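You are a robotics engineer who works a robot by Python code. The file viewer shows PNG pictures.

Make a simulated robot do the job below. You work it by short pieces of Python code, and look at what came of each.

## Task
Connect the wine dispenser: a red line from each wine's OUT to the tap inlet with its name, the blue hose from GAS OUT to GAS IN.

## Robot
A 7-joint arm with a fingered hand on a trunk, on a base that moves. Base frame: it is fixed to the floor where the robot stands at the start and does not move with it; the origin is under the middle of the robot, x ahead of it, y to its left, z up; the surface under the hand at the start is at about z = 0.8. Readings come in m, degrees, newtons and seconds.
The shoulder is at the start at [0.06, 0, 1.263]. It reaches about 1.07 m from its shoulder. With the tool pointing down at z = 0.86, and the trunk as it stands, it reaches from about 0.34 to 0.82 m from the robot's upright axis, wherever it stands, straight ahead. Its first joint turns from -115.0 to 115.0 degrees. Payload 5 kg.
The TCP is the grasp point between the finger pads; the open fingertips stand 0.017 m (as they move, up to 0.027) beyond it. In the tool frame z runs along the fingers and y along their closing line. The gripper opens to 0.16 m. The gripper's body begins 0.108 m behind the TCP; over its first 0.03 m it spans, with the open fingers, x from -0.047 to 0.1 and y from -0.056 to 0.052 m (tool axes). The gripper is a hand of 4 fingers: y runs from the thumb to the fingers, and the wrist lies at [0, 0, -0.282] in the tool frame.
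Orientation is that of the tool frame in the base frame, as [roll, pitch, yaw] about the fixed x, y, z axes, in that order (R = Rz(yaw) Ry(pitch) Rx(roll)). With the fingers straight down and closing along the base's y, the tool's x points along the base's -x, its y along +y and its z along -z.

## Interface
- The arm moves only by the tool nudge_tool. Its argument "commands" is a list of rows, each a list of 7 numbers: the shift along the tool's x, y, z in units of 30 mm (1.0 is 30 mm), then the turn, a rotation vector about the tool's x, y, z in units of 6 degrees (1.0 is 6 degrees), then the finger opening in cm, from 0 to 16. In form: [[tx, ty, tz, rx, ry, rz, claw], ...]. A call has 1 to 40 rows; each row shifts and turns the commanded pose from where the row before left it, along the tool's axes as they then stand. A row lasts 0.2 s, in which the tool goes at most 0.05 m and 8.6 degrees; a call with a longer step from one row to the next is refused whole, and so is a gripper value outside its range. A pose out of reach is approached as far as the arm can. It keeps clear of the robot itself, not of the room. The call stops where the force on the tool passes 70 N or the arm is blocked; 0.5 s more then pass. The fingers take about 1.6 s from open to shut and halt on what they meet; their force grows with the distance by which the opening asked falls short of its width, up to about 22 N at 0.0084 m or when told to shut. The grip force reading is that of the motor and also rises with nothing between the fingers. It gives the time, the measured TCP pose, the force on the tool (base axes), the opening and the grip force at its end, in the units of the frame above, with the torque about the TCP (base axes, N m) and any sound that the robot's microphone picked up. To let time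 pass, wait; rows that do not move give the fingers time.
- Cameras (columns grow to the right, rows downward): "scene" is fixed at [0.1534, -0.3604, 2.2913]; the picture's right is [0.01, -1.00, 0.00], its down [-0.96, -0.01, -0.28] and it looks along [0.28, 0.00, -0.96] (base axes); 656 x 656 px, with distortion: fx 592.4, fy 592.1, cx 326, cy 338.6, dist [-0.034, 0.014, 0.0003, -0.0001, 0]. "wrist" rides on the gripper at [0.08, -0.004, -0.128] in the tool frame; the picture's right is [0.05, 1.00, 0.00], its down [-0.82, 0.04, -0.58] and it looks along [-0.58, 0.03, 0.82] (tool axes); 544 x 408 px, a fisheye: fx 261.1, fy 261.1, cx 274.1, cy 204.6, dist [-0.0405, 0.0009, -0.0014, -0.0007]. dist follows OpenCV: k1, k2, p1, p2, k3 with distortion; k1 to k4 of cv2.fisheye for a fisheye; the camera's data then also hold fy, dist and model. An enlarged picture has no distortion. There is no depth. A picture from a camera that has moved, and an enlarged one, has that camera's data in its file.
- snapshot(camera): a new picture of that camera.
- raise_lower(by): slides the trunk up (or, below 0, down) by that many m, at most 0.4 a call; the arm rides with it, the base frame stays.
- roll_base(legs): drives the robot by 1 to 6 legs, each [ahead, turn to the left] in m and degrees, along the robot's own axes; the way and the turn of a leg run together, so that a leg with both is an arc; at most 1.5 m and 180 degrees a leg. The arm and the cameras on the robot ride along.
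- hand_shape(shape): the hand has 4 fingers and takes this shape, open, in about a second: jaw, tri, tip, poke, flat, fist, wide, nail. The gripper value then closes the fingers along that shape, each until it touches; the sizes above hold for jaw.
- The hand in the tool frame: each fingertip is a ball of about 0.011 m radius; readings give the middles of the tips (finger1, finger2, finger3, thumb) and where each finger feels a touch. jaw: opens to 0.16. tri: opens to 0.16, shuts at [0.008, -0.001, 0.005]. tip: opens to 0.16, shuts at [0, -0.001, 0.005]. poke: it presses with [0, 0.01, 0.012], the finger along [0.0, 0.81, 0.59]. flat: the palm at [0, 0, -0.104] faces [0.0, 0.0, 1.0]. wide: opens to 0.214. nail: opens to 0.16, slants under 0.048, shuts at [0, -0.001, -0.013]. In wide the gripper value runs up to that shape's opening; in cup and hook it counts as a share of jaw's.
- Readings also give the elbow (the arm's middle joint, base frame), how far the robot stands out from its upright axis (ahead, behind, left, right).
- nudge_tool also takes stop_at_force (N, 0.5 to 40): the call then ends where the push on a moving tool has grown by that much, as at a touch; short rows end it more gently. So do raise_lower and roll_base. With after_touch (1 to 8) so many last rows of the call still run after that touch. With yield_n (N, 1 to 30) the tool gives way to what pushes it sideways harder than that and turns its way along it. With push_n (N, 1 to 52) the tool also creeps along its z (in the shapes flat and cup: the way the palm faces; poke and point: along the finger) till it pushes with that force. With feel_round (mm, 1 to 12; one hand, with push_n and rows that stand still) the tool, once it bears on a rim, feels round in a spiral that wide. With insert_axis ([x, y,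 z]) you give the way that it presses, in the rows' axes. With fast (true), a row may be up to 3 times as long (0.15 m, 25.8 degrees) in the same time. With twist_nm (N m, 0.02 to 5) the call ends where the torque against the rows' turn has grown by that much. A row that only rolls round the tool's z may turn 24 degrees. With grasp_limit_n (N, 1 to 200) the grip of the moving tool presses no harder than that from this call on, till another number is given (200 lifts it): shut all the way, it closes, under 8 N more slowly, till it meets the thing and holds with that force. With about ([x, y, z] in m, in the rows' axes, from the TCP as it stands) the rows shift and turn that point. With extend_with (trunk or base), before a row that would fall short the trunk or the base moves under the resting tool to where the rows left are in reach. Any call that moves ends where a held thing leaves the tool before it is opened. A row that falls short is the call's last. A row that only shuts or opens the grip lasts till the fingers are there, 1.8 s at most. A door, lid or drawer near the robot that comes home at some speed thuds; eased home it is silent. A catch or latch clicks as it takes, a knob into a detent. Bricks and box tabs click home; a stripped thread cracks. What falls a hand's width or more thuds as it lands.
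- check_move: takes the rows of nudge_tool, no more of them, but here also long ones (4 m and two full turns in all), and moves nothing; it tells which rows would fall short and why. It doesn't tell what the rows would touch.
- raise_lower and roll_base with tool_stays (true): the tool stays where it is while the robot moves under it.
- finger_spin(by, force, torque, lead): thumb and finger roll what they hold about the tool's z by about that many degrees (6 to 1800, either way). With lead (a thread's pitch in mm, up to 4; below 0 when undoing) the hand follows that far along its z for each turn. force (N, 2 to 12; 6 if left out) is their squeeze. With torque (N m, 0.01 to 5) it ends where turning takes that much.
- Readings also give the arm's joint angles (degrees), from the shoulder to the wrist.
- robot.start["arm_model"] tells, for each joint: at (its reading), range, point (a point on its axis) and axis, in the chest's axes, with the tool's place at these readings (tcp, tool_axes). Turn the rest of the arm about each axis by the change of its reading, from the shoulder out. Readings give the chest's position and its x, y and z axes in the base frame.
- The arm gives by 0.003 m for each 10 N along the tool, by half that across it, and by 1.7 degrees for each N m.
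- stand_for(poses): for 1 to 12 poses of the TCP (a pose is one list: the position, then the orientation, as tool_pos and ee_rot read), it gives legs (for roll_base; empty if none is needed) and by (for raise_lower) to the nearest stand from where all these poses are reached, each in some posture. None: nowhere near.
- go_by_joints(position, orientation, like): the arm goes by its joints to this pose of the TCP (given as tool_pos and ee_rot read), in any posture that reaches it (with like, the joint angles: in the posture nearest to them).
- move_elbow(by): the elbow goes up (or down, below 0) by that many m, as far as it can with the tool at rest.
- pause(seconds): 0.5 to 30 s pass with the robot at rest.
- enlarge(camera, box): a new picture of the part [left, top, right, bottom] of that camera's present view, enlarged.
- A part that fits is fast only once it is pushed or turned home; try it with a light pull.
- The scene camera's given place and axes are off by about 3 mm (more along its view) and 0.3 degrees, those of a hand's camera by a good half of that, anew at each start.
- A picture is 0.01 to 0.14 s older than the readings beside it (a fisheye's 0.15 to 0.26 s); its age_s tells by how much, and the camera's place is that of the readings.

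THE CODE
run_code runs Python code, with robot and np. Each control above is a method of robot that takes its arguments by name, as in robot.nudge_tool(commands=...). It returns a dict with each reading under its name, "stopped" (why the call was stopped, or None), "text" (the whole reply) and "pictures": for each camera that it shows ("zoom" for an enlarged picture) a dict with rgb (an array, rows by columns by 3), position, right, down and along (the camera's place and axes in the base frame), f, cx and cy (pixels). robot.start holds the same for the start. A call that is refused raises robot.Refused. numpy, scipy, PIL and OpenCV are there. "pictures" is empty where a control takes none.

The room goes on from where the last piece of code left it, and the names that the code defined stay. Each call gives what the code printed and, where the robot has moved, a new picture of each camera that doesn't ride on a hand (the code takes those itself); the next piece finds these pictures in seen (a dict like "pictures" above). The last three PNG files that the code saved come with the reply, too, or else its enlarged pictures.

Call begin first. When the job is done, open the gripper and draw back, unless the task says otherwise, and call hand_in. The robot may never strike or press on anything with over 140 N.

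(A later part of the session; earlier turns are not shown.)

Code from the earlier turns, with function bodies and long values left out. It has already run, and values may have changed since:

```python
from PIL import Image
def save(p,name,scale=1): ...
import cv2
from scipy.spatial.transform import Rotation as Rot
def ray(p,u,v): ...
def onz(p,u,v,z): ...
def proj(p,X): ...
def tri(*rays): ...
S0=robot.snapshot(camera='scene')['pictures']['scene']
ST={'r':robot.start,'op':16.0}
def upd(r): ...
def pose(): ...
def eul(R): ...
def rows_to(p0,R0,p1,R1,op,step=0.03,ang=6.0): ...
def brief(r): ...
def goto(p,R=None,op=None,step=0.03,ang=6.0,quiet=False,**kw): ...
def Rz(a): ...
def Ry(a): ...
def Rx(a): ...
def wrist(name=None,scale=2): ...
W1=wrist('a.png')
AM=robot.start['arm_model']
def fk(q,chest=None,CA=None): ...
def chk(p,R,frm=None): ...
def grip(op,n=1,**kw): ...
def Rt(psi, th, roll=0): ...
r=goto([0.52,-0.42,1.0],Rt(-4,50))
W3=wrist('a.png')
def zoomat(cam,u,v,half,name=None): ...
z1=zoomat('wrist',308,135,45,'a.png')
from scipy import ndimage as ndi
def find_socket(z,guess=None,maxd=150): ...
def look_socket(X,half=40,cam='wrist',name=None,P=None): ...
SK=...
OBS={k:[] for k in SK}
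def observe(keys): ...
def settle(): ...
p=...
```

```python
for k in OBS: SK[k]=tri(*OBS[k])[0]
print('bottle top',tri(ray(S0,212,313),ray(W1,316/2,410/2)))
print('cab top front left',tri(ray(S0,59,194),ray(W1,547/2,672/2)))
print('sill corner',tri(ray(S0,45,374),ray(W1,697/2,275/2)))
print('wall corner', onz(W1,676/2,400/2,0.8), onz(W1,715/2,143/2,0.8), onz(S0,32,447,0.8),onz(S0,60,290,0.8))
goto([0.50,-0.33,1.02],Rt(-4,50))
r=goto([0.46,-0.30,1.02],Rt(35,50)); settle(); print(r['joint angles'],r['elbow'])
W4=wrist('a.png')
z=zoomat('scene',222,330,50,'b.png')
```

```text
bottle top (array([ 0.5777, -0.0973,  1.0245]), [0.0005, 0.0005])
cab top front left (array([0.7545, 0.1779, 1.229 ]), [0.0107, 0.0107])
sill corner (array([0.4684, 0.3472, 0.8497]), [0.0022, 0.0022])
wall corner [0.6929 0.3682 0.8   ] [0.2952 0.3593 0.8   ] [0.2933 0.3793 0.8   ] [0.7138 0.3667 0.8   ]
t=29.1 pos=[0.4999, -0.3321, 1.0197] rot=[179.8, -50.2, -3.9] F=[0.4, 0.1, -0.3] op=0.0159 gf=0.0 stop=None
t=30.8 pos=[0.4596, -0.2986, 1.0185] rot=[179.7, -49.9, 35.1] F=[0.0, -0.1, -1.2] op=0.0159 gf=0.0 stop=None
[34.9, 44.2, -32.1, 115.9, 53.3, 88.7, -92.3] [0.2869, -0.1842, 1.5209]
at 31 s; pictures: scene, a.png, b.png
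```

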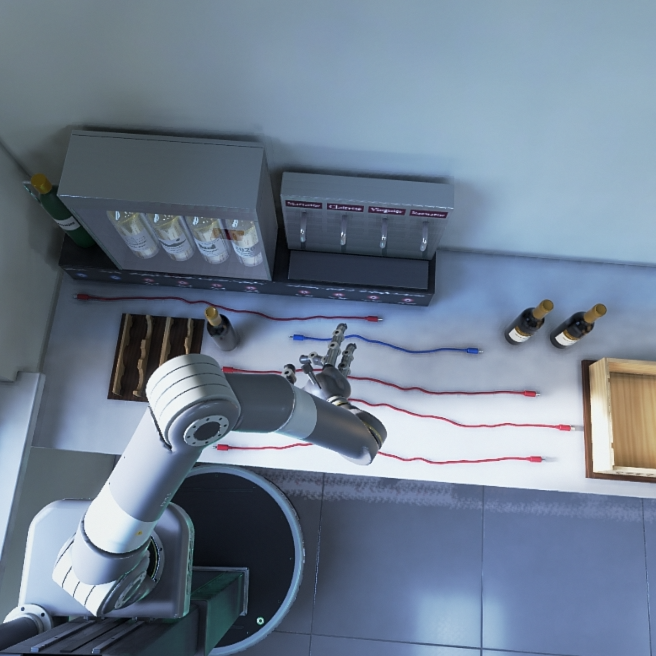

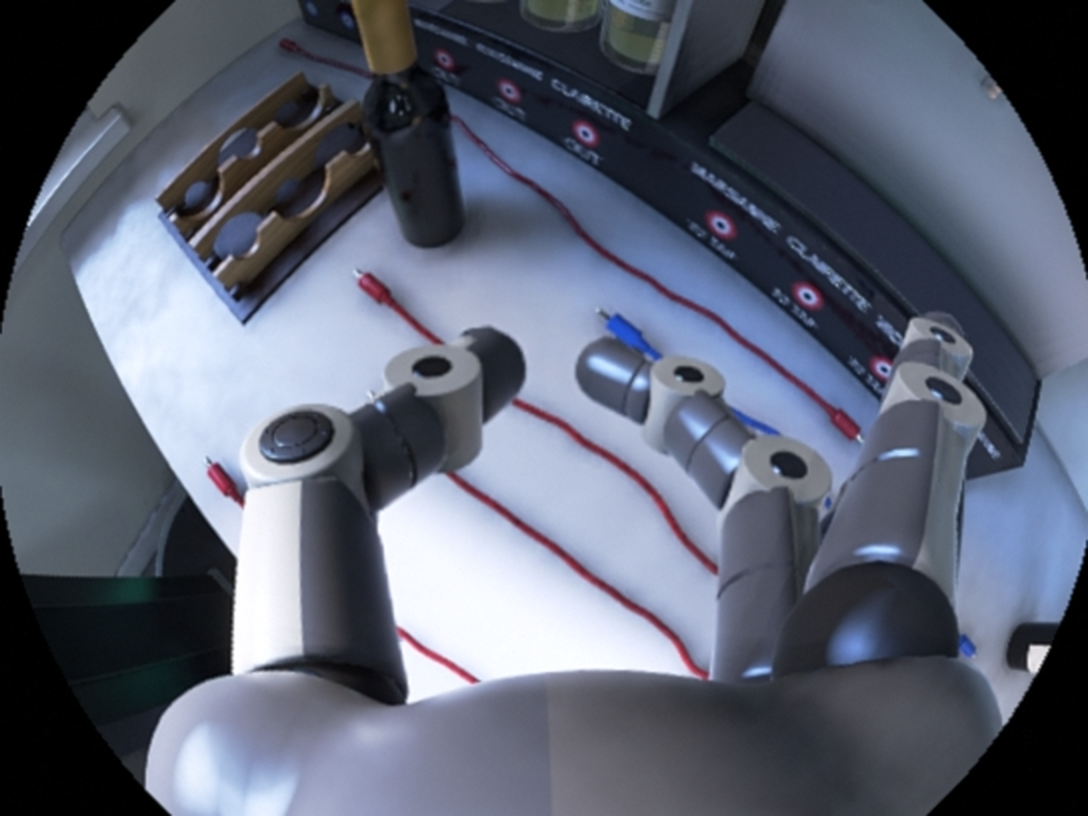

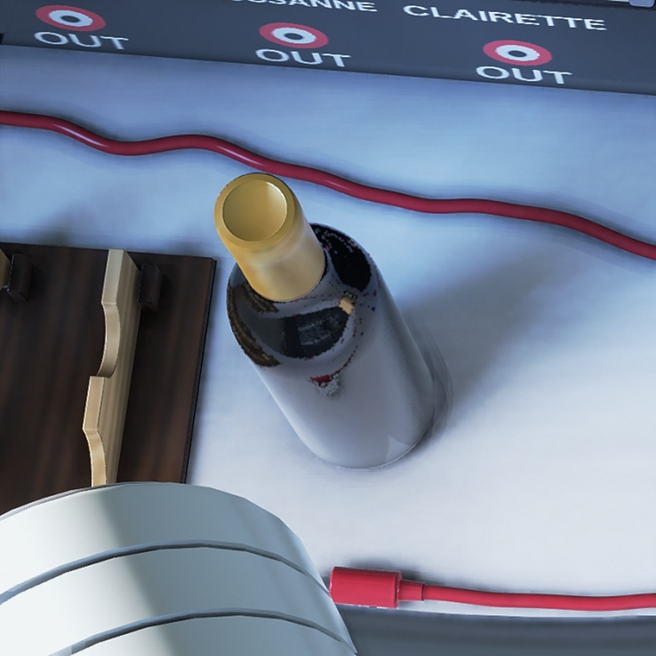

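```python
LO=np.array([r_[0] for r_ in AM['range']]);HI=np.array([r_[1] for r_ in AM['range']])
from scipy.optimize import least_squares
def ik(p,R,q0=None,dz=0,w=0.0003):
    q0=np.array(ST['r']['joint angles'] if q0 is None else q0,float)
    ch=np.array(ST['r']['chest position'])+[0,0,dz];CA=np.array(ST['r']['chest axes']).T
    def f(q):
        pp,RR,_,_=fk(q,ch,CA)
        return np.r_[pp-p,0.3*Rot.from_matrix(RR@R.T).as_rotvec(),w*np.radians(q-q0)*10]
    s=least_squares(f,np.clip(q0,LO+1,HI-1),bounds=(LO,HI))
    return s.x.round(1),round(float(np.linalg.norm(s.fun[:6])),4),fk(s.x,ch,CA)[2][[3,5]].round(3)
for p,ps,th in (([0.74,-0.79,0.995],-47,80),([0.73,-0.77,0.995],-47,80),([0.73,-0.77,0.995],-47,90),([0.576,-0.096,0.995],-10,80)):
    for dz in (0,-0.1): print(p,th,dz,ik(np.array(p),Rt(ps,th),dz=dz))
print(chk([0.58,-0.60,1.08],Rt(-45,65)))
r=goto([0.58,-0.60,1.08],Rt(-45,65)); settle(); print(r['joint angles'])
W5=wrist('a.png')
zs=zoomat('scene',520,300,100,'b.png')
```

```text
[0.74, -0.79, 0.995] 80 0 (array([ 51.9, 100.2,  16.2,  12. , 153.2,  13.4, -87.5]), 0.0109, array([[ 0.301, -0.288,  1.158],
       [ 0.544, -0.579,  1.048]]))
[0.74, -0.79, 0.995] 80 -0.1 (array([ 46.4,  83.8, -13.8,  30.8, 162.9,  17.8, -69. ]), 0.0004, array([[ 0.322, -0.289,  1.167],
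       [ 0.55 , -0.587,  1.044]]))
[0.73, -0.77, 0.995] 80 0 (array([ 51.6,  91.4,   6.6,  30.1, 164. ,  24.7, -94.5]), 0.0005, array([[ 0.305, -0.3  ,  1.215],
       [ 0.54 , -0.567,  1.044]]))
[0.73, -0.77, 0.995] 80 -0.1 (array([ 44.1,  77.4, -15.3,  44.5, 164. ,  25.8, -73.1]), 0.0028, array([[ 0.331, -0.277,  1.211],
       [ 0.539, -0.569,  1.045]]))
[0.73, -0.77, 0.995] 90 0 (array([  53.4,  103.2,   26.7,   15.1,  145.4,   30.7, -100. ]), 0.0017, array([[ 0.295, -0.286,  1.141],
       [ 0.537, -0.563,  0.996]]))
[0.73, -0.77, 0.995] 90 -0.1 (array([ 50.6,  81.8,   2.2,  41.9, 164. ,  39.1, -97.3]), 0.0003, array([[ 0.309, -0.3  ,  1.18 ],
       [ 0.538, -0.564,  0.995]]))
[0.576, -0.096, 0.995] 80 0 (array([  11.3,   59.9,    0.2,  141.7,  133.7,  127.1, -135.8]), 0.0001, array([[ 0.409, -0.07 ,  1.424],
       [ 0.303, -0.048,  1.044]]))
[0.576, -0.096, 0.995] 80 -0.1 (array([   6.7,   42.7,   -4.1,  147. ,  143.9,  110.7, -123.1]), 0.0225, array([[ 0.35 , -0.038,  1.422],
       [ 0.321, -0.052,  1.028]]))
every row is in reach
fingertips at the last pose, as now bent (base frame): [[0.496, -0.688, 1.113], [0.572, -0.617, 1.078], [0.478, -0.67, 1.059], [0.597, -0.588, 1.079]]
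t=34.6 pos=[0.5797, -0.5974, 1.0793] rot=[-179.3, -65.0, -45.7] F=[-0.4, 0.8, 0.1] op=0.0159 gf=0.1 stop=None
[20.0, 53.1, -40.0, 104.0, 145.8, 47.5, -57.4]
at 35 s; pictures: scene, a.png, b.png
```

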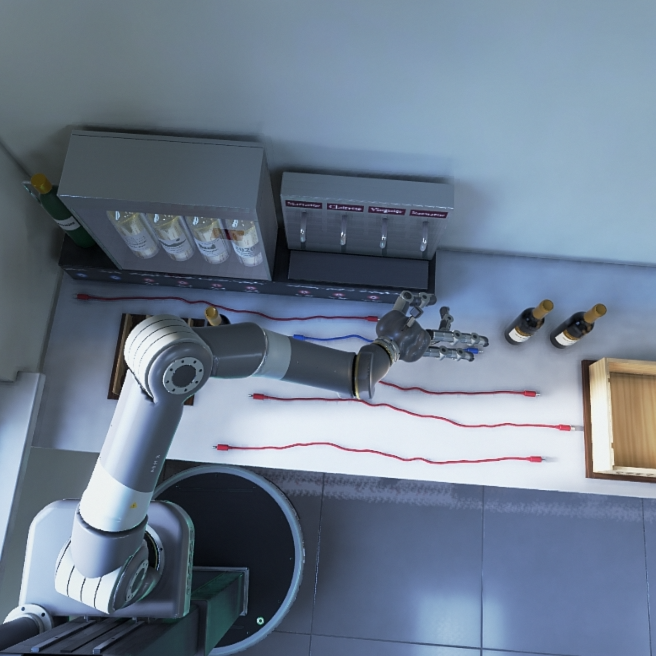

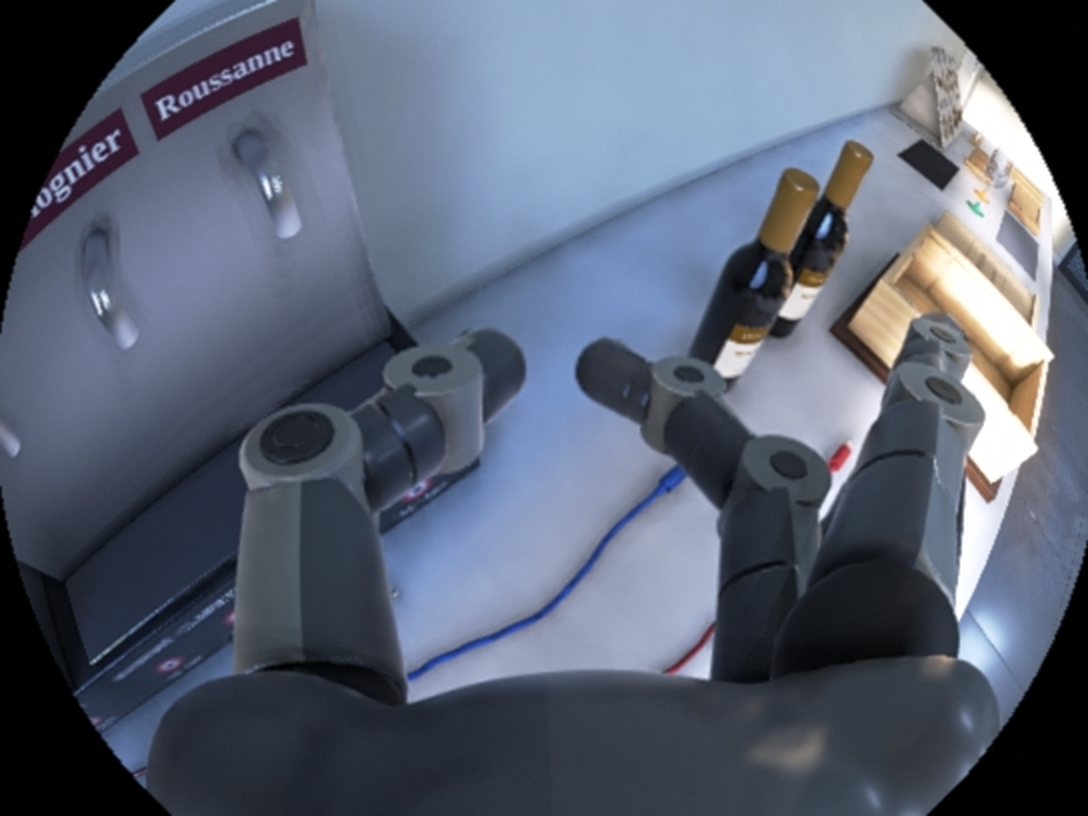

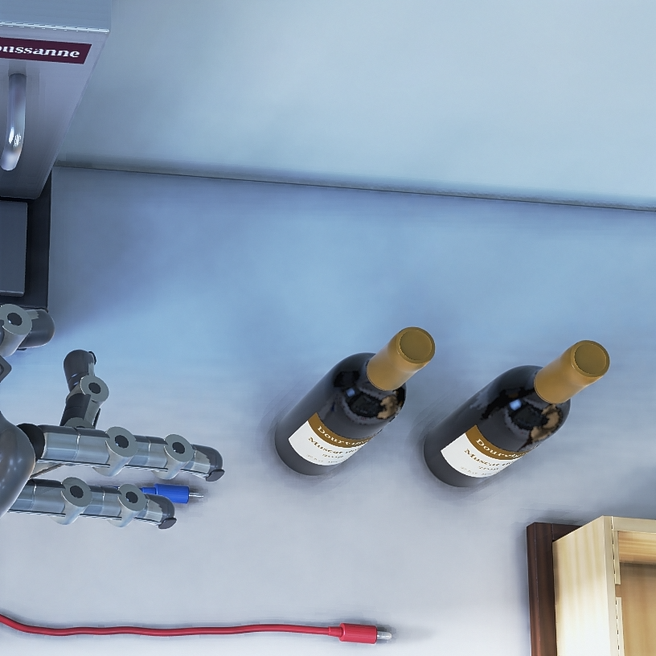

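```python
print('b2 top',tri(ray(zs,416,345),ray(W5,800/2,180/2)))
print('b3 top',tri(ray(zs,591,358),ray(W5,857/2,148/2)))
print('wall',onz(zs,60,166,0.8),onz(zs,350,189,0.8),onz(zs,650,210,0.8),onz(W5,500/2,280/2,0.8),onz(W5,700/2,178/2,0.8))
print('spout tip',tri(ray(zs,10,163),ray(W5,290/2,228/2)))
print('tower top corner',tri(ray(zs,100,35),ray(W5,315/2,0)))
print('plinth corner', onz(S0,428,306,0.8))
goto([0.55,-0.5,1.10],Rt(-30,65))
r=upd(robot.hand_shape(shape='tri'))
grip(6);grip(2.7); wrist('a.png')
r=upd(robot.hand_shape(shape='jaw'))
grip(5.8); wrist('b.png')
grip(2.7)
```

```text
b2 top (array([ 0.6019, -0.852 ,  1.0404]), [0.0008, 0.0008])
b3 top (array([ 0.5951, -0.9722,  1.0398]), [0.0, 0.0])
wall [ 0.8456 -0.6597  0.8   ] [ 0.8279 -0.9036  0.8   ] [ 0.8122 -1.1543  0.8   ] [ 0.8301 -0.7847  0.8   ] [ 0.8094 -1.1402  0.8   ]
spout tip (array([ 0.7234, -0.5741,  1.0667]), [0.0026, 0.0026])
tower top corner (array([ 0.7723, -0.6237,  1.1568]), [0.006, 0.006])
plinth corner [ 0.6813 -0.6251  0.8   ]
t=36.4 pos=[0.5518, -0.5011, 1.1027] rot=[179.9, -64.5, -30.1] F=[-0.2, -0.1, 0.4] op=0.0159 gf=0.1 stop=None
t=40.0 pos=[0.5515, -0.5013, 1.103] rot=[180.0, -64.5, -30.2] F=[-0.6, -0.6, 0.2] op=0.0599 gf=0.0 stop=None [[0.0299, 0.0396, 0.0058], [-0.0004, 0.0396, 0.0054], [-0.0292, 0.1239, -0.0144], [0.0002, -0.043, 0.0033]]
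t=41.7 pos=[0.5515, -0.5013, 1.103] rot=[180.0, -64.5, -30.2] F=[1.9, 0.0, -0.6] op=0.0261 gf=0.0 stop=None [[0.0296, 0.0226, 0.0061], [-0.0001, 0.0232, 0.0055], [-0.0292, 0.1239, -0.0144], [-0.0006, -0.025, 0.004]]
t=45.1 pos=[0.5515, -0.5013, 1.103] rot=[180.0, -64.5, -30.2] F=[0.3, 0.0, 0.5] op=0.0569 gf=0.1 stop=None [[0.0297, 0.0388, 0.0074], [-0.0003, 0.0391, 0.0069], [-0.0294, 0.0396, 0.0075], [-0.0001, -0.042, 0.0047]]
t=46.7 pos=[0.5515, -0.5013, 1.103] rot=[180.0, -64.5, -30.2] F=[-0.2, -0.1, 0.0] op=0.0273 gf=0.1 stop=None [[0.0304, 0.0231, 0.007], [0.0001, 0.0237, 0.0065], [-0.03, 0.0246, 0.0053], [-0.0003, -0.0247, 0.0038]]
at 47 s; pictures: scene, a.png, b.png
```

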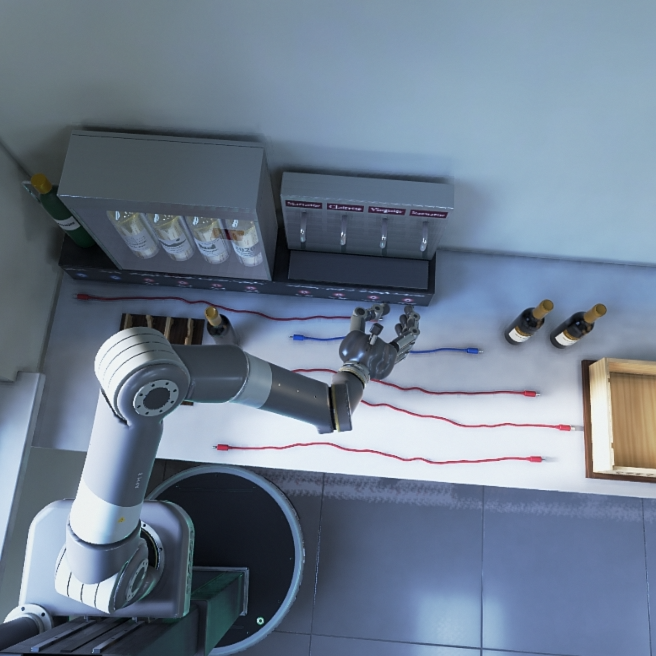

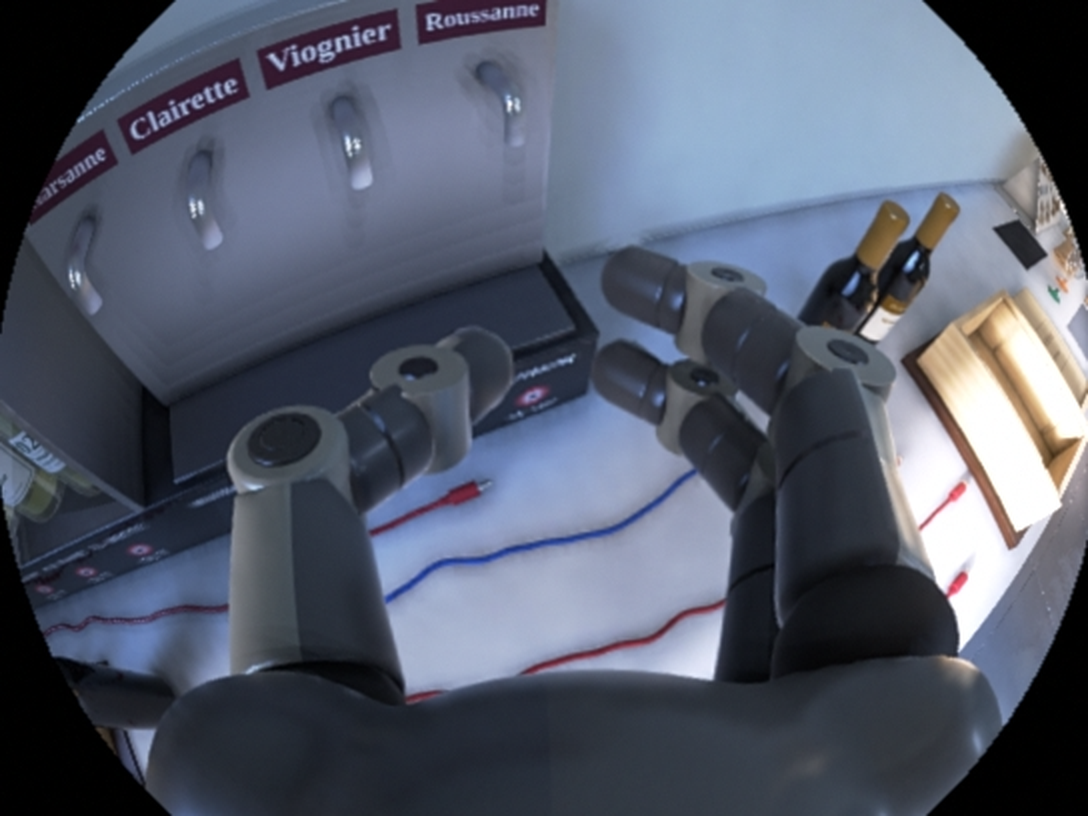

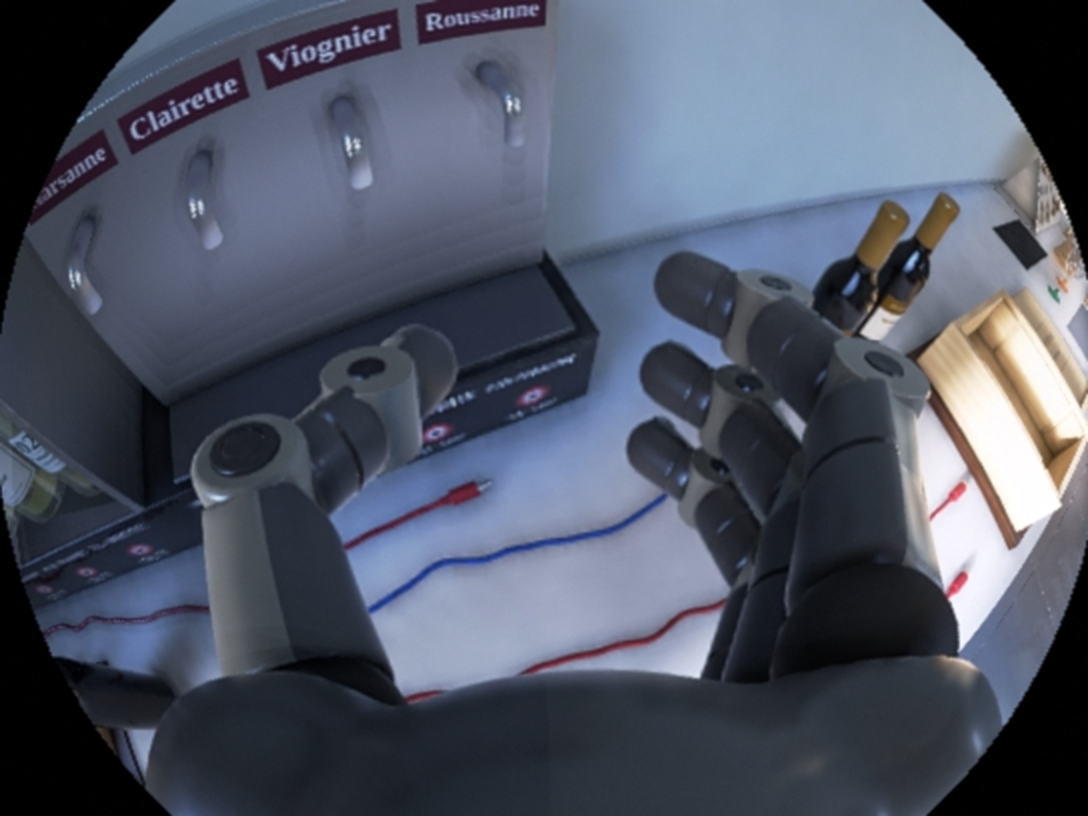

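```python
ZB=z
def path_rows(way,op=None,step=0.03,ang=6.0):
    p0,R0=pose();rows=[]
    for p,R in way:
        p=np.array(p,float);rows+=rows_to(p0,R0,p,R,ST['op'] if op is None else op,step,ang);p0,R0=p,R
    return rows
def chkpath(way):
    rows=path_rows(way,step=0.06,ang=12)
    t=robot.check_move(commands=rows[:40])['text']; return f"{len(rows)} rows: "+t.split('\nfingertips')[0]
def U(a): return np.array([np.cos(np.radians(a)),np.sin(np.radians(a)),0])
B0=np.array([0.576,-0.096,0.905])
RB=Rt(35,72)
pre=B0-0.13*U(35)+[0,0,0.06]
print(chkpath([(pre,RB)]))
print(chkpath([(pre,RB),(B0,RB),(B0+[0,0,0.03],RB),([0.55,-0.35,0.94],Rt(-5,72)),([0.60,-0.63,0.94],Rt(-47,72)),([0.735,-0.765,0.93],Rt(-47,72)),([0.735,-0.765,0.905],Rt(-47,72))]))
r=goto(pre,RB,op=10); settle(); print(r['joint angles'],r['elbow'])
W6=wrist('a.png')
```

```text
7 rows: every row is in reach
26 rows: would fall short: row 24, 25, 26 (row 24: joint 5 at its end (1 is at the shoulder); short by 0.009 m and 1.0 degrees; the last pose is in reach with the trunk moved by -0.05 m; with extend_with the robot looks for a place from which the rows are in reach)
t=49.6 pos=[0.4694, -0.1715, 0.9637] rot=[178.7, -71.9, 36.1] F=[-1.1, 0.0, 0.4] op=0.0973 gf=0.0 stop=None
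[40.2, 59.3, -19.0, 124.5, 60.6, 107.2, -125.6] [0.3183, -0.238, 1.4319]
at 50 s; pictures: scene, a.png
```

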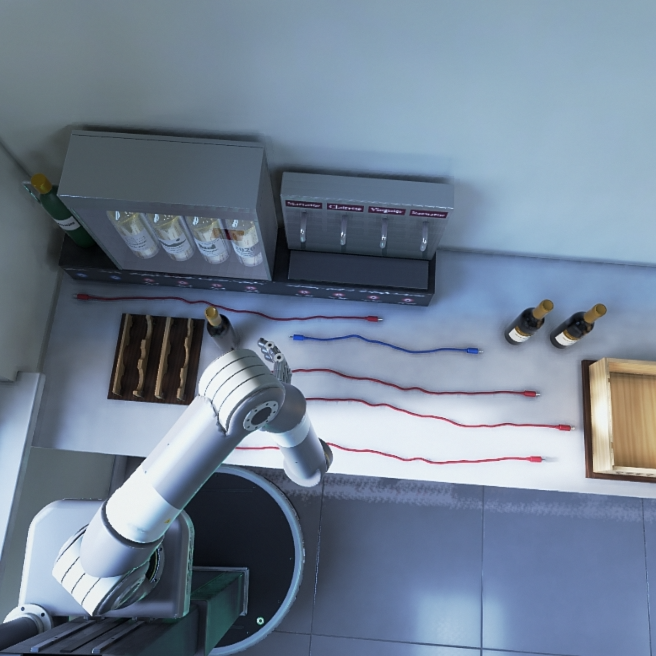

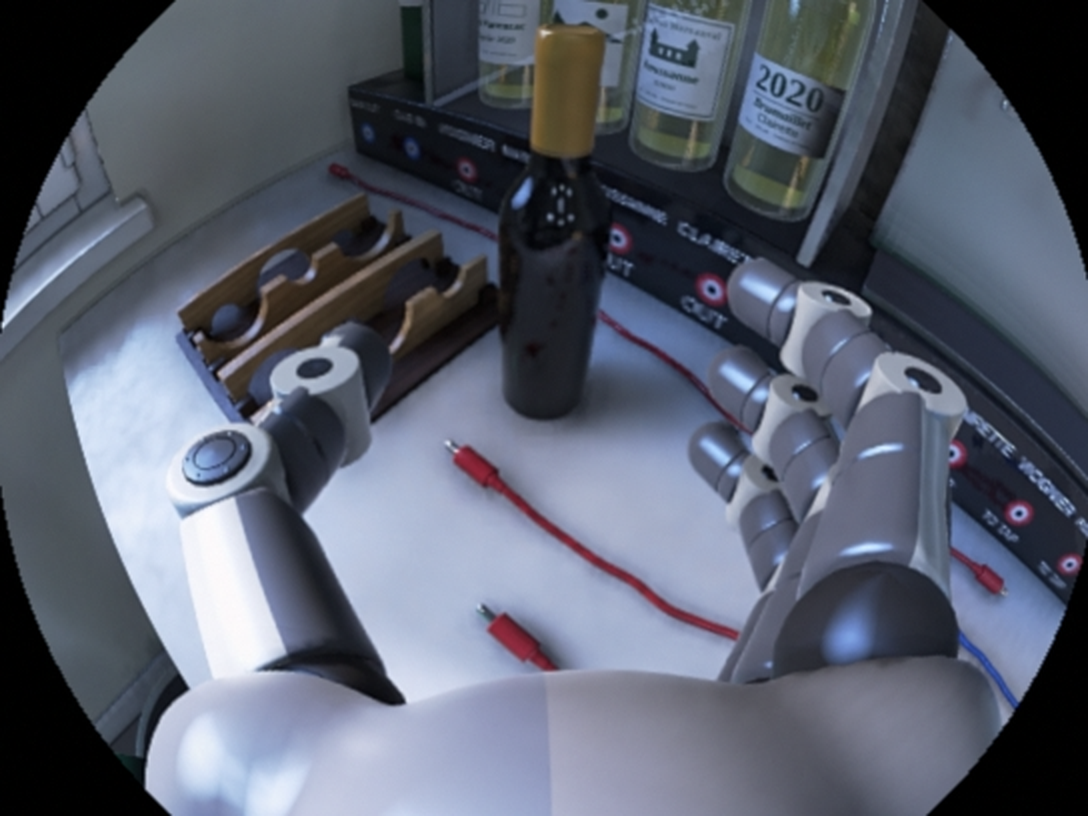

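```python
top=tri(ray(ZB,254,208),ray(W6,570/2,31/2));print(top)
print('capsule bottom front',tri(ray(ZB,283,301),ray(W6,562/2,157/2)))
def overlay(p,pts,name,scale=2,col=(0,255,0),rad=1):
    im=cv2.resize(p['rgb'],None,fx=scale,fy=scale,interpolation=cv2.INTER_CUBIC)
    for u,v in proj(p,np.array(pts,float)):
        if np.isfinite(u) and abs(u)<5000 and abs(v)<5000: cv2.circle(im,(int(round((u+.5)*scale-.5)),int(round((v+.5)*scale-.5))),rad,col,-1)
    Image.fromarray(im).save(name)
an=np.linspace(0,2*np.pi,30)
def circ(c,r,z): return [[c[0]+r*np.cos(a),c[1]+r*np.sin(a),z] for a in an]
c=top[0]
pts=circ(c,0.029,0.8)+circ(c,0.029,0.94)+circ(c,0.0135,1.04)
overlay(W6,pts,'a.png'); overlay(ZB,pts,'b.png',1)
print('rack slat far top corner',tri(ray(ZB,118,251),ray(W6,484/2,256/2)),tri(ray(W4,362/2,102/2),ray(W6,438/2,231/2)), tri(ray(W4,303/2,73/2),ray(W6,363/2,195/2)))
```

```text
(array([ 0.5778, -0.0971,  1.0369]), [0.0009, 0.0009])
capsule bottom front (array([ 0.5654, -0.101 ,  0.9779]), [0.0053, 0.0053])
rack slat far top corner (array([ 0.6261, -0.0029,  0.8391]), [0.0008, 0.0008]) (array([0.6394, 0.0579, 0.8274]), [0.0043, 0.0043]) (array([0.6413, 0.1674, 0.831 ]), [0.0031, 0.0031])
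at 50 s; pictures: a.png, b.png
```

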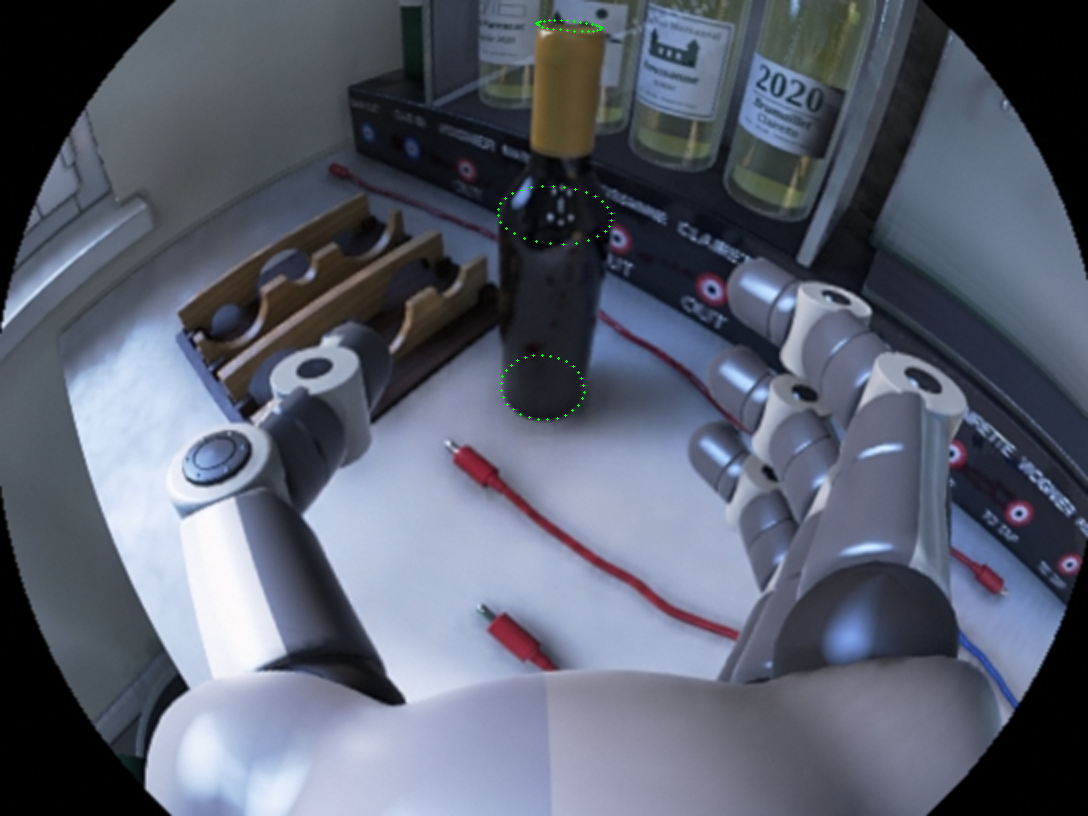

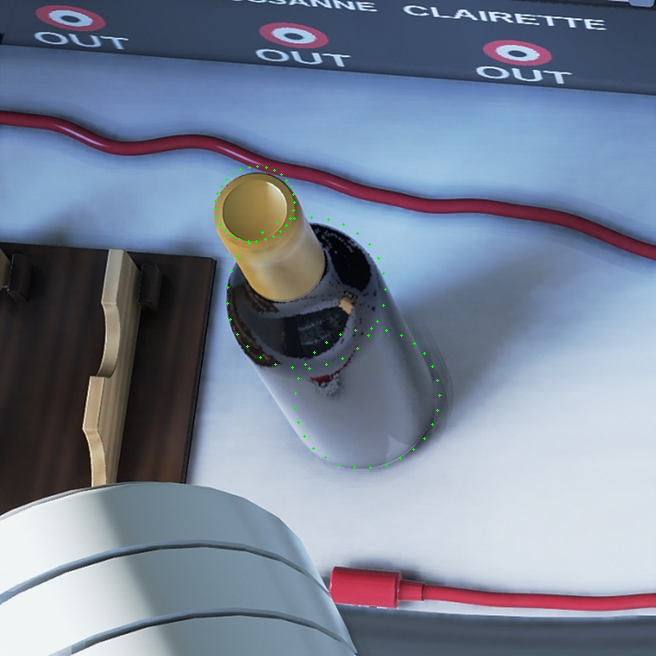

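```python
r=upd(robot.raise_lower(by=-0.10,tool_stays=True)); print(brief(r),r['joint angles'],r['chest position'])
BOT0=np.array([0.5778,-0.0971,0.90])
B0=BOT0-0.003*U(35)
print(chkpath([(B0,RB),(B0+[0,0,0.03],RB),([0.55,-0.35,0.94],Rt(-5,72)),([0.60,-0.63,0.94],Rt(-47,72)),([0.735,-0.765,0.93],Rt(-47,72)),([0.735,-0.765,0.90],Rt(-47,72))]))
goto(B0-0.06*U(35),RB,step=0.02); 
goto(B0,RB,step=0.01,stop_at_force=5); settle(); print(brief(ST['r']))
wrist('a.png');
```

```text
t=52.1 pos=[0.4713, -0.1723, 0.9647] rot=[178.9, -72.0, 36.2] F=[-0.1, -0.3, 0.2] op=0.0973 gf=0.1 stop=None [36.6, 43.7, -24.3, 131.1, 55.9, 107.2, -116.6] [-0.0003, 0.0002, 1.1655]
19 rows: every row is in reach
t=53.6 pos=[0.5258, -0.1314, 0.8997] rot=[-178.7, -72.0, 34.2] F=[-0.4, 0.2, -0.5] op=0.0973 gf=0.1 stop=None
t=56.3 pos=[0.5754, -0.1006, 0.9007] rot=[179.2, -72.1, 35.7] F=[-0.6, 0.7, 0.5] op=0.0973 gf=0.1 stop=None
t=56.8 pos=[0.5752, -0.1008, 0.9007] rot=[179.1, -72.1, 35.6] F=[-0.2, 0.2, -0.2] op=0.0973 gf=0.1 stop=None
at 57 s; pictures: scene, a.png
```

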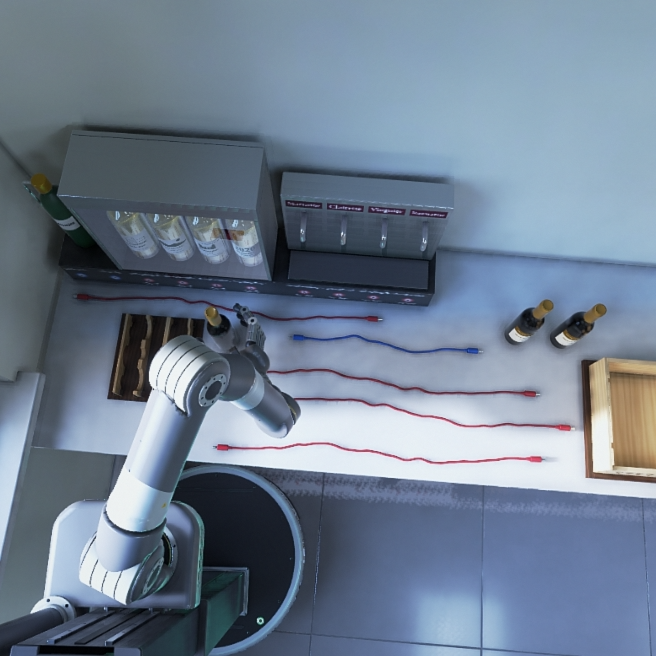

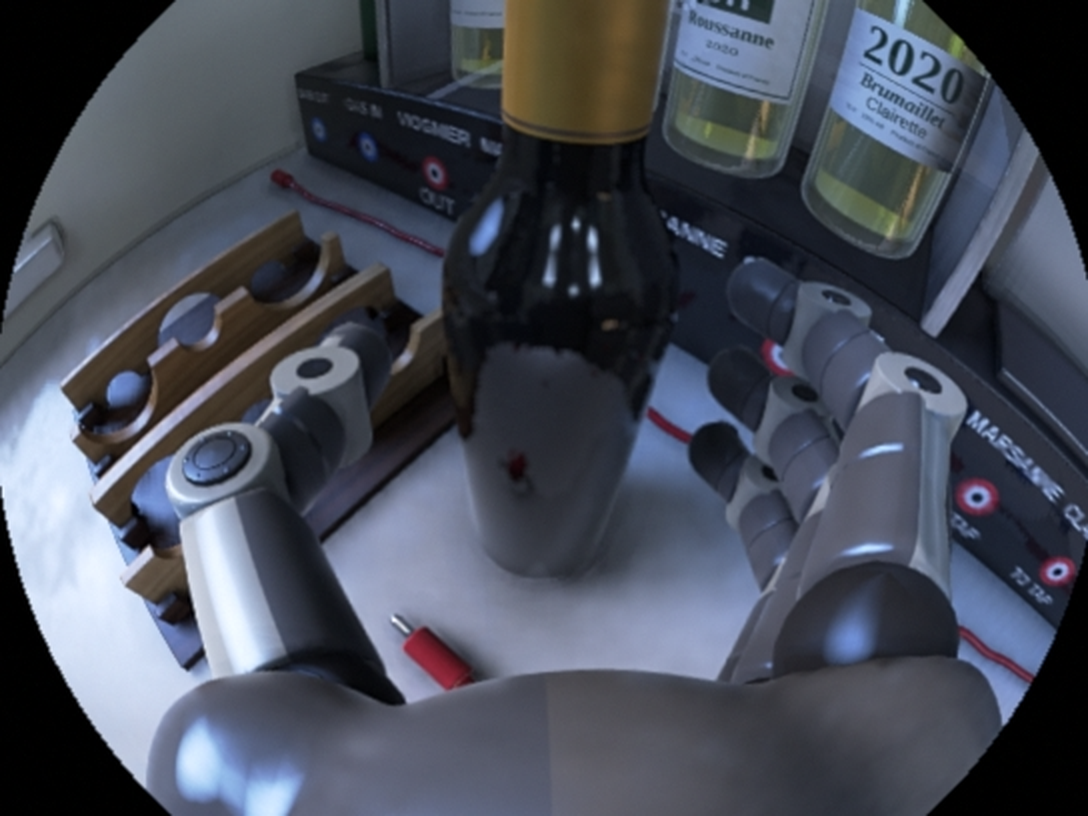

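```python
goto(B0+0.001*U(35),RB,step=0.01)
grip(7.0); grip(6.0); r=grip(4.0,3); print(r['text'])
PG=pose()
wrist('a.png')
goto(PG[0]+[0,0,0.015],PG[1],step=0.005); r=upd(robot.pause(seconds=1.5)); print(r['text'])
wrist('b.png');
```

```text
t=57.3 pos=[0.5771, -0.0984, 0.8997] rot=[-179.9, -71.6, 34.8] F=[0.1, -0.4, -0.3] op=0.0973 gf=0.0 stop=None
t=58.6 pos=[0.576, -0.1001, 0.8993] rot=[-179.9, -71.7, 34.8] F=[0.6, -0.2, -0.8] op=0.0676 gf=0.1 stop=None [[0.0302, 0.0453, 0.0057], [0.0002, 0.0455, 0.0065], [-0.0295, 0.0455, 0.0065], [0.0003, -0.0466, 0.004]]
t=59.7 pos=[0.576, -0.1002, 0.8993] rot=[-179.9, -71.7, 34.8] F=[-0.4, 0.7, 0.2] op=0.0593 gf=0.0 stop=None [[0.0301, 0.0412, 0.007], [-0.0002, 0.0399, 0.006], [-0.0305, 0.0415, 0.0077], [-0.0003, -0.0418, 0.0041]]
t=61.0 pos=[0.5762, -0.0996, 0.8992] rot=[179.7, -71.5, 35.3] F=[0.2, 0.7, -0.4] op=0.0496 gf=21.7 stop=None [[0.0299, 0.0321, 0.0057], [0.0001, 0.0365, 0.0062], [-0.0304, 0.0377, 0.0053], [-0.0006, -0.036, 0.0032]]
time_s: 61.0
tool_pos: [0.5762, -0.0996, 0.8992]
ee_rot: [179.7, -71.5, 35.3]
ft_force: [0.2, 0.7, -0.4]
mean force: [0.22, 0.03, 0.43]
wrist_torque: [-0.04, -0.01, -0.05]
opening: 0.0496
gripper_force: 21.7
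shape: jaw
fingertips: [[0.0299, 0.0321, 0.0057], [0.0001, 0.0365, 0.0062], [-0.0304, 0.0377, 0.0053], [-0.0006, -0.036, 0.0032]]
touch: [[0.0277, 0.0248, 0.0009], [-0.0009, 0.0288, 0.0045], [-0.0299, 0.0298, 0.0069], [-0.0014, -0.0266, 0.0008]]
joint angles: [22.9, 52.8, -17.7, 125.6, 78.9, 100.8, -113.5]
elbow: [0.3598, -0.1405, 1.3656]
joints allow a turn about the tool's z of: [290.0, -60.0]
trunk travel left (down, up): [-0.772, 0.218]
robot x, y, heading: [0.0021, 0.0001, 0.2]
stands out: [0.622, 0.302, 0.345, 0.345]
chest position: [0.0005, 0.0011, 1.1635]
chest axes: [[1.0, 0.0001, -0.0001], [-0.0001, 1.0, -0.0001], [0.0001, 0.0001, 1.0]]
t=62.1 pos=[0.5743, -0.0984, 0.913] rot=[-179.9, -71.6, 34.8] F=[0.0, 0.5, -6.2] op=0.0495 gf=22.2 stop=None
time_s: 63.6
tool_pos: [0.5747, -0.0985, 0.9129]
ee_rot: [-179.9, -71.7, 34.8]
ft_force: [-0.1, -0.9, -7.6]
mean force: [-0.19, -0.13, -7.01]
wrist_torque: [0.03, -0.01, 0.03]
opening: 0.0495
gripper_force: 21.9
shape: jaw
fingertips: [[0.0299, 0.0321, 0.0057], [0.0001, 0.0365, 0.0062], [-0.0304, 0.0377, 0.0053], [-0.0006, -0.036, 0.0032]]
touch: [[0.0275, 0.0245, 0.0007], [-0.0013, 0.029, 0.0042], [-0.0297, 0.0302, 0.0065], [-0.0005, -0.0273, 0.001]]
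joint angles: [22.6, 50.5, -18.2, 126.8, 78.2, 100.5, -112.2]
elbow: [0.3521, -0.1348, 1.3776]
trunk travel left (down, up): [-0.772, 0.218]
robot x, y, heading: [0.0021, 0.0001, 0.2]
stands out: [0.621, 0.302, 0.345, 0.345]
chest position: [0.0009, 0.0009, 1.1635]
chest axes: [[1.0, 0.0, -0.0005], [0.0, 1.0, 0.0001], [0.0005, -0.0001, 1.0]]
at 64 s; pictures: scene, a.png, b.png
```

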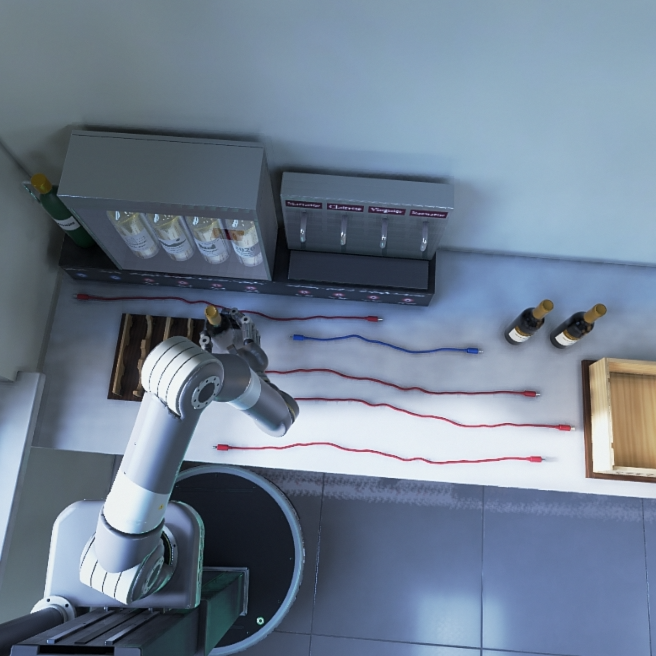

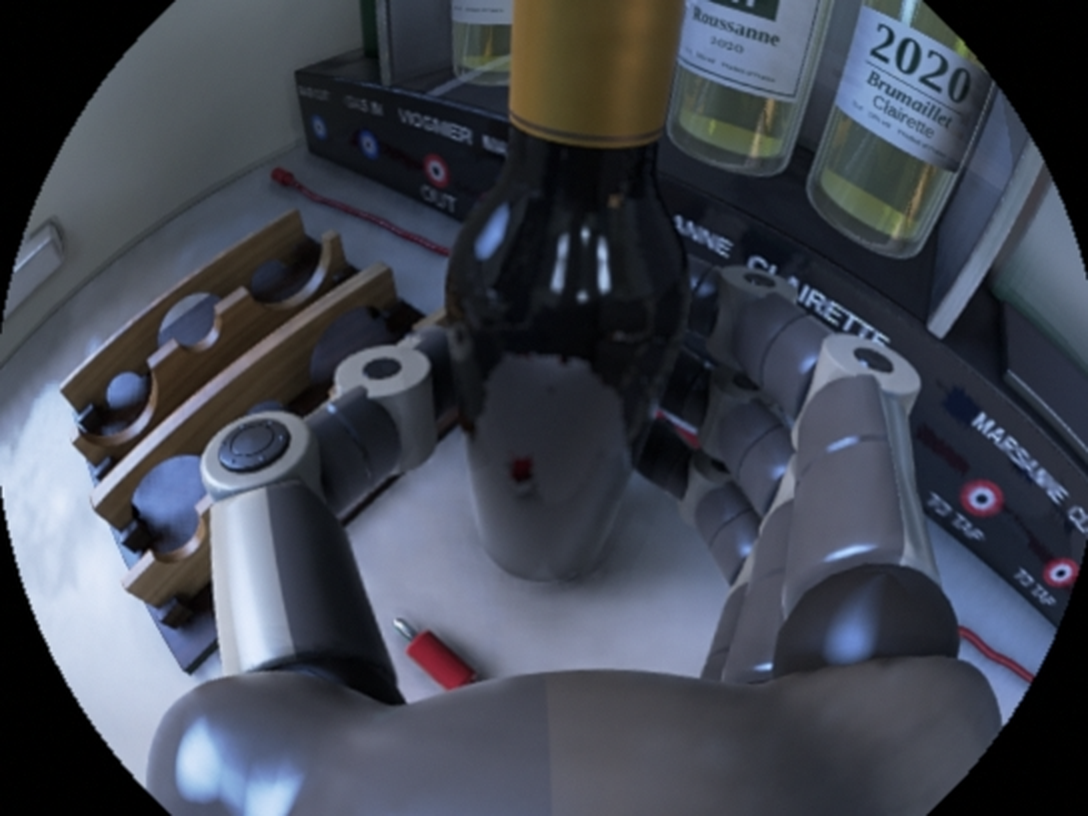

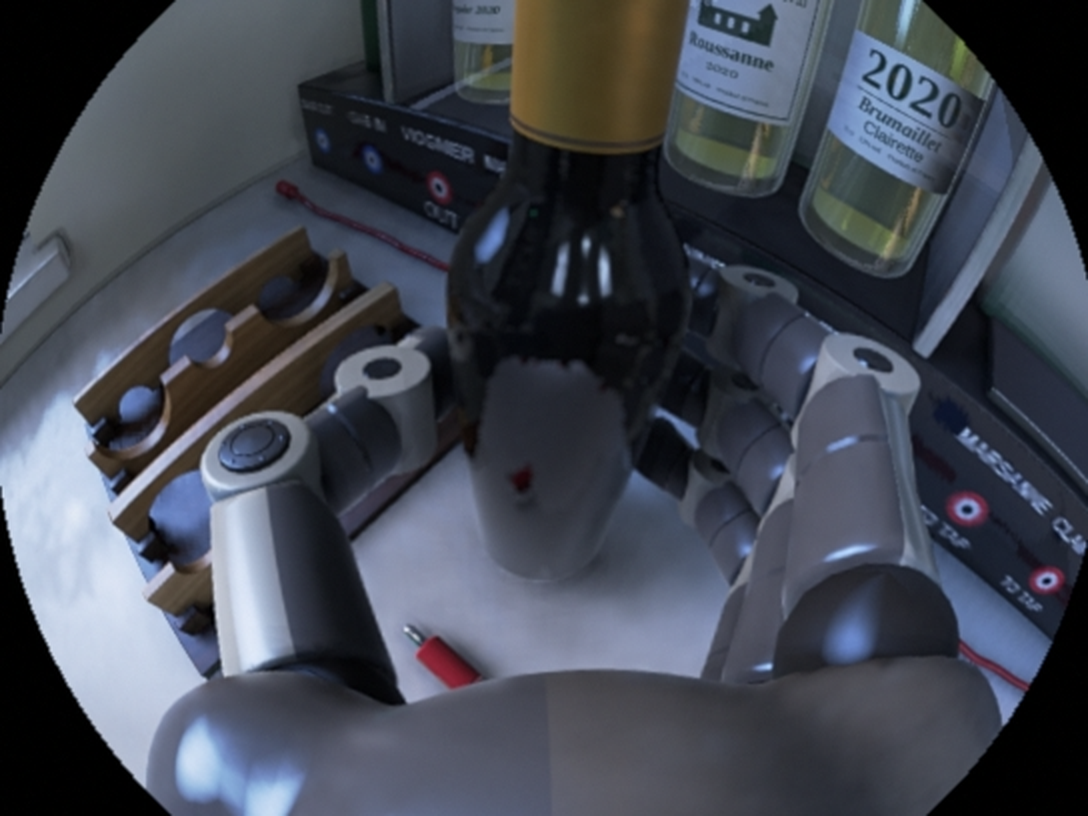

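```python
def Ryaw(R,a): return Rz(a)@R
RG=PG[1]
def follow(way,step=0.02,ang=4,**kw):
    rows=path_rows(way,step=step,ang=ang)
    for i in range(0,len(rows),40):
        r=upd(robot.nudge_tool(commands=rows[i:i+40],**kw))
        if r['stopped'] or any('out of reach' in k for k in r): print(r['text']); break
    print(brief(r),r['joint angles']); return r
way=[([0.574,-0.10,0.93],RG),([0.56,-0.35,0.935],Ryaw(RG,-40))]
follow(way)
print(chkpath([([0.60,-0.67,0.935],Ryaw(RG,-82)),([0.73,-0.765,0.93],Ryaw(RG,-82)),([0.73,-0.765,0.895],Ryaw(RG,-82))]))
follow([([0.60,-0.67,0.935],Ryaw(RG,-82))])
wrist('a.png');
print(chkpath([([0.73,-0.765,0.93],Ryaw(RG,-82)),([0.73,-0.765,0.895],Ryaw(RG,-82))]))
```

```text
t=66.9 pos=[0.5609, -0.3496, 0.9352] rot=[-179.3, -71.4, -5.9] F=[0.1, -0.3, -7.2] op=0.049 gf=22.1 stop=None [28.3, 50.2, -27.5, 125.9, 105.5, 96.6, -98.5]
10 rows: every row is in reach
t=70.9 pos=[0.6014, -0.6719, 0.9377] rot=[179.6, -71.8, -46.3] F=[-0.3, -0.9, -7.5] op=0.0488 gf=21.5 stop=None [31.7, 63.4, -30.2, 89.0, 155.6, 49.9, -69.2]
4 rows: every row is in reach
at 71 s; pictures: scene, a.png
```

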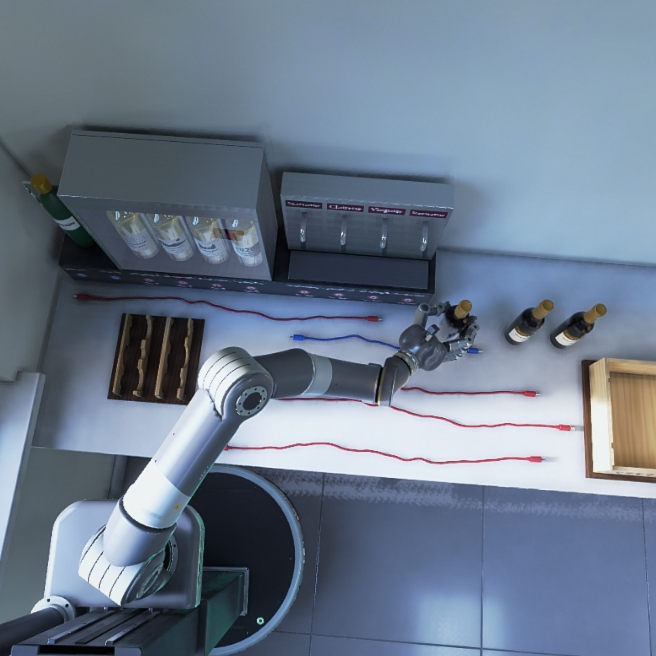

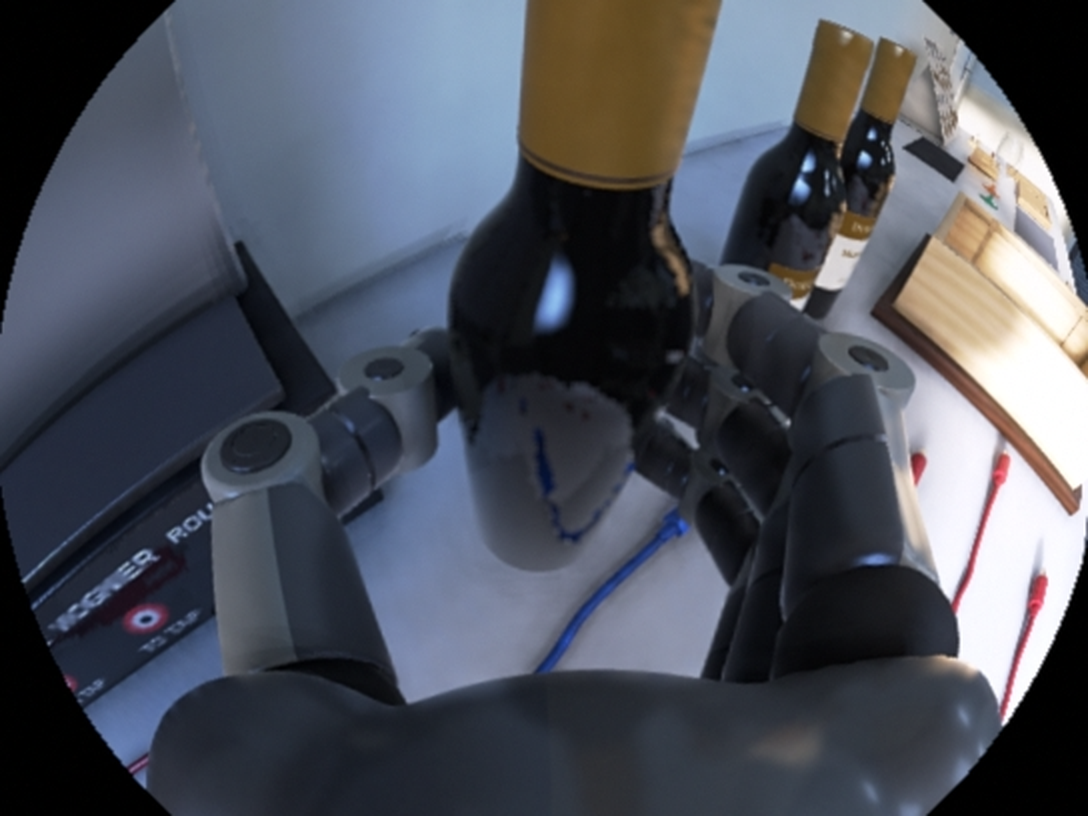

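```python
RP=Ryaw(RG,-82)
follow([([0.73,-0.765,0.925],RP)])
r=goto([0.73,-0.765,0.893],RP,step=0.003,stop_at_force=5)
r=upd(robot.pause(seconds=0.5)); print(r['text'])
W=wrist('a.png');
zb=zoomat('scene',485,275,45,'b.png')
```

```text
t=73.6 pos=[0.7308, -0.763, 0.9232] rot=[179.5, -71.5, -46.4] F=[0.8, 0.0, -7.5] op=0.0488 gf=21.7 stop=None [42.4, 83.6, -21.4, 37.9, 155.9, 16.1, -53.9]
t=76.2 pos=[0.7296, -0.7656, 0.903] rot=[179.5, -71.5, -46.4] F=[0.8, -0.3, -2.6] op=0.0488 gf=21.6 stop=stopped in row 11: the force on the tool changed by as much as was asked; the commanded pose now lies on the row's line, as far along as the tool got
time_s: 76.8
tool_pos: [0.7296, -0.7656, 0.903]
ee_rot: [179.5, -71.5, -46.5]
ft_force: [0.5, 0.6, -3.7]
mean force: [1.09, 0.02, -3.6]
wrist_torque: [-0.01, -0.04, 0.02]
opening: 0.0488
gripper_force: 21.8
shape: jaw
fingertips: [[0.0305, 0.0303, 0.0059], [0.0004, 0.0359, 0.0061], [-0.0296, 0.0375, 0.0064], [-0.0001, -0.0346, 0.0033]]
touch: [[0.0277, 0.0232, 0.0022], [-0.0008, 0.0279, 0.0034], [-0.03, 0.0291, 0.006], [-0.0025, -0.0269, -0.0007]]
joint angles: [42.7, 86.8, -22.4, 34.7, 157.2, 15.9, -53.8]
elbow: [0.3349, -0.2739, 1.1488]
trunk travel left (down, up): [-0.773, 0.217]
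robot x, y, heading: [0.0021, 0.0001, 0.2]
stands out: [0.776, 0.302, 0.345, 0.815]
chest position: [0.0013, 0.0006, 1.1644]
chest axes: [[1.0, 0.0, -0.0004], [0.0, 1.0, 0.0005], [0.0004, -0.0005, 1.0]]
at 77 s; pictures: scene, a.png, b.png
```

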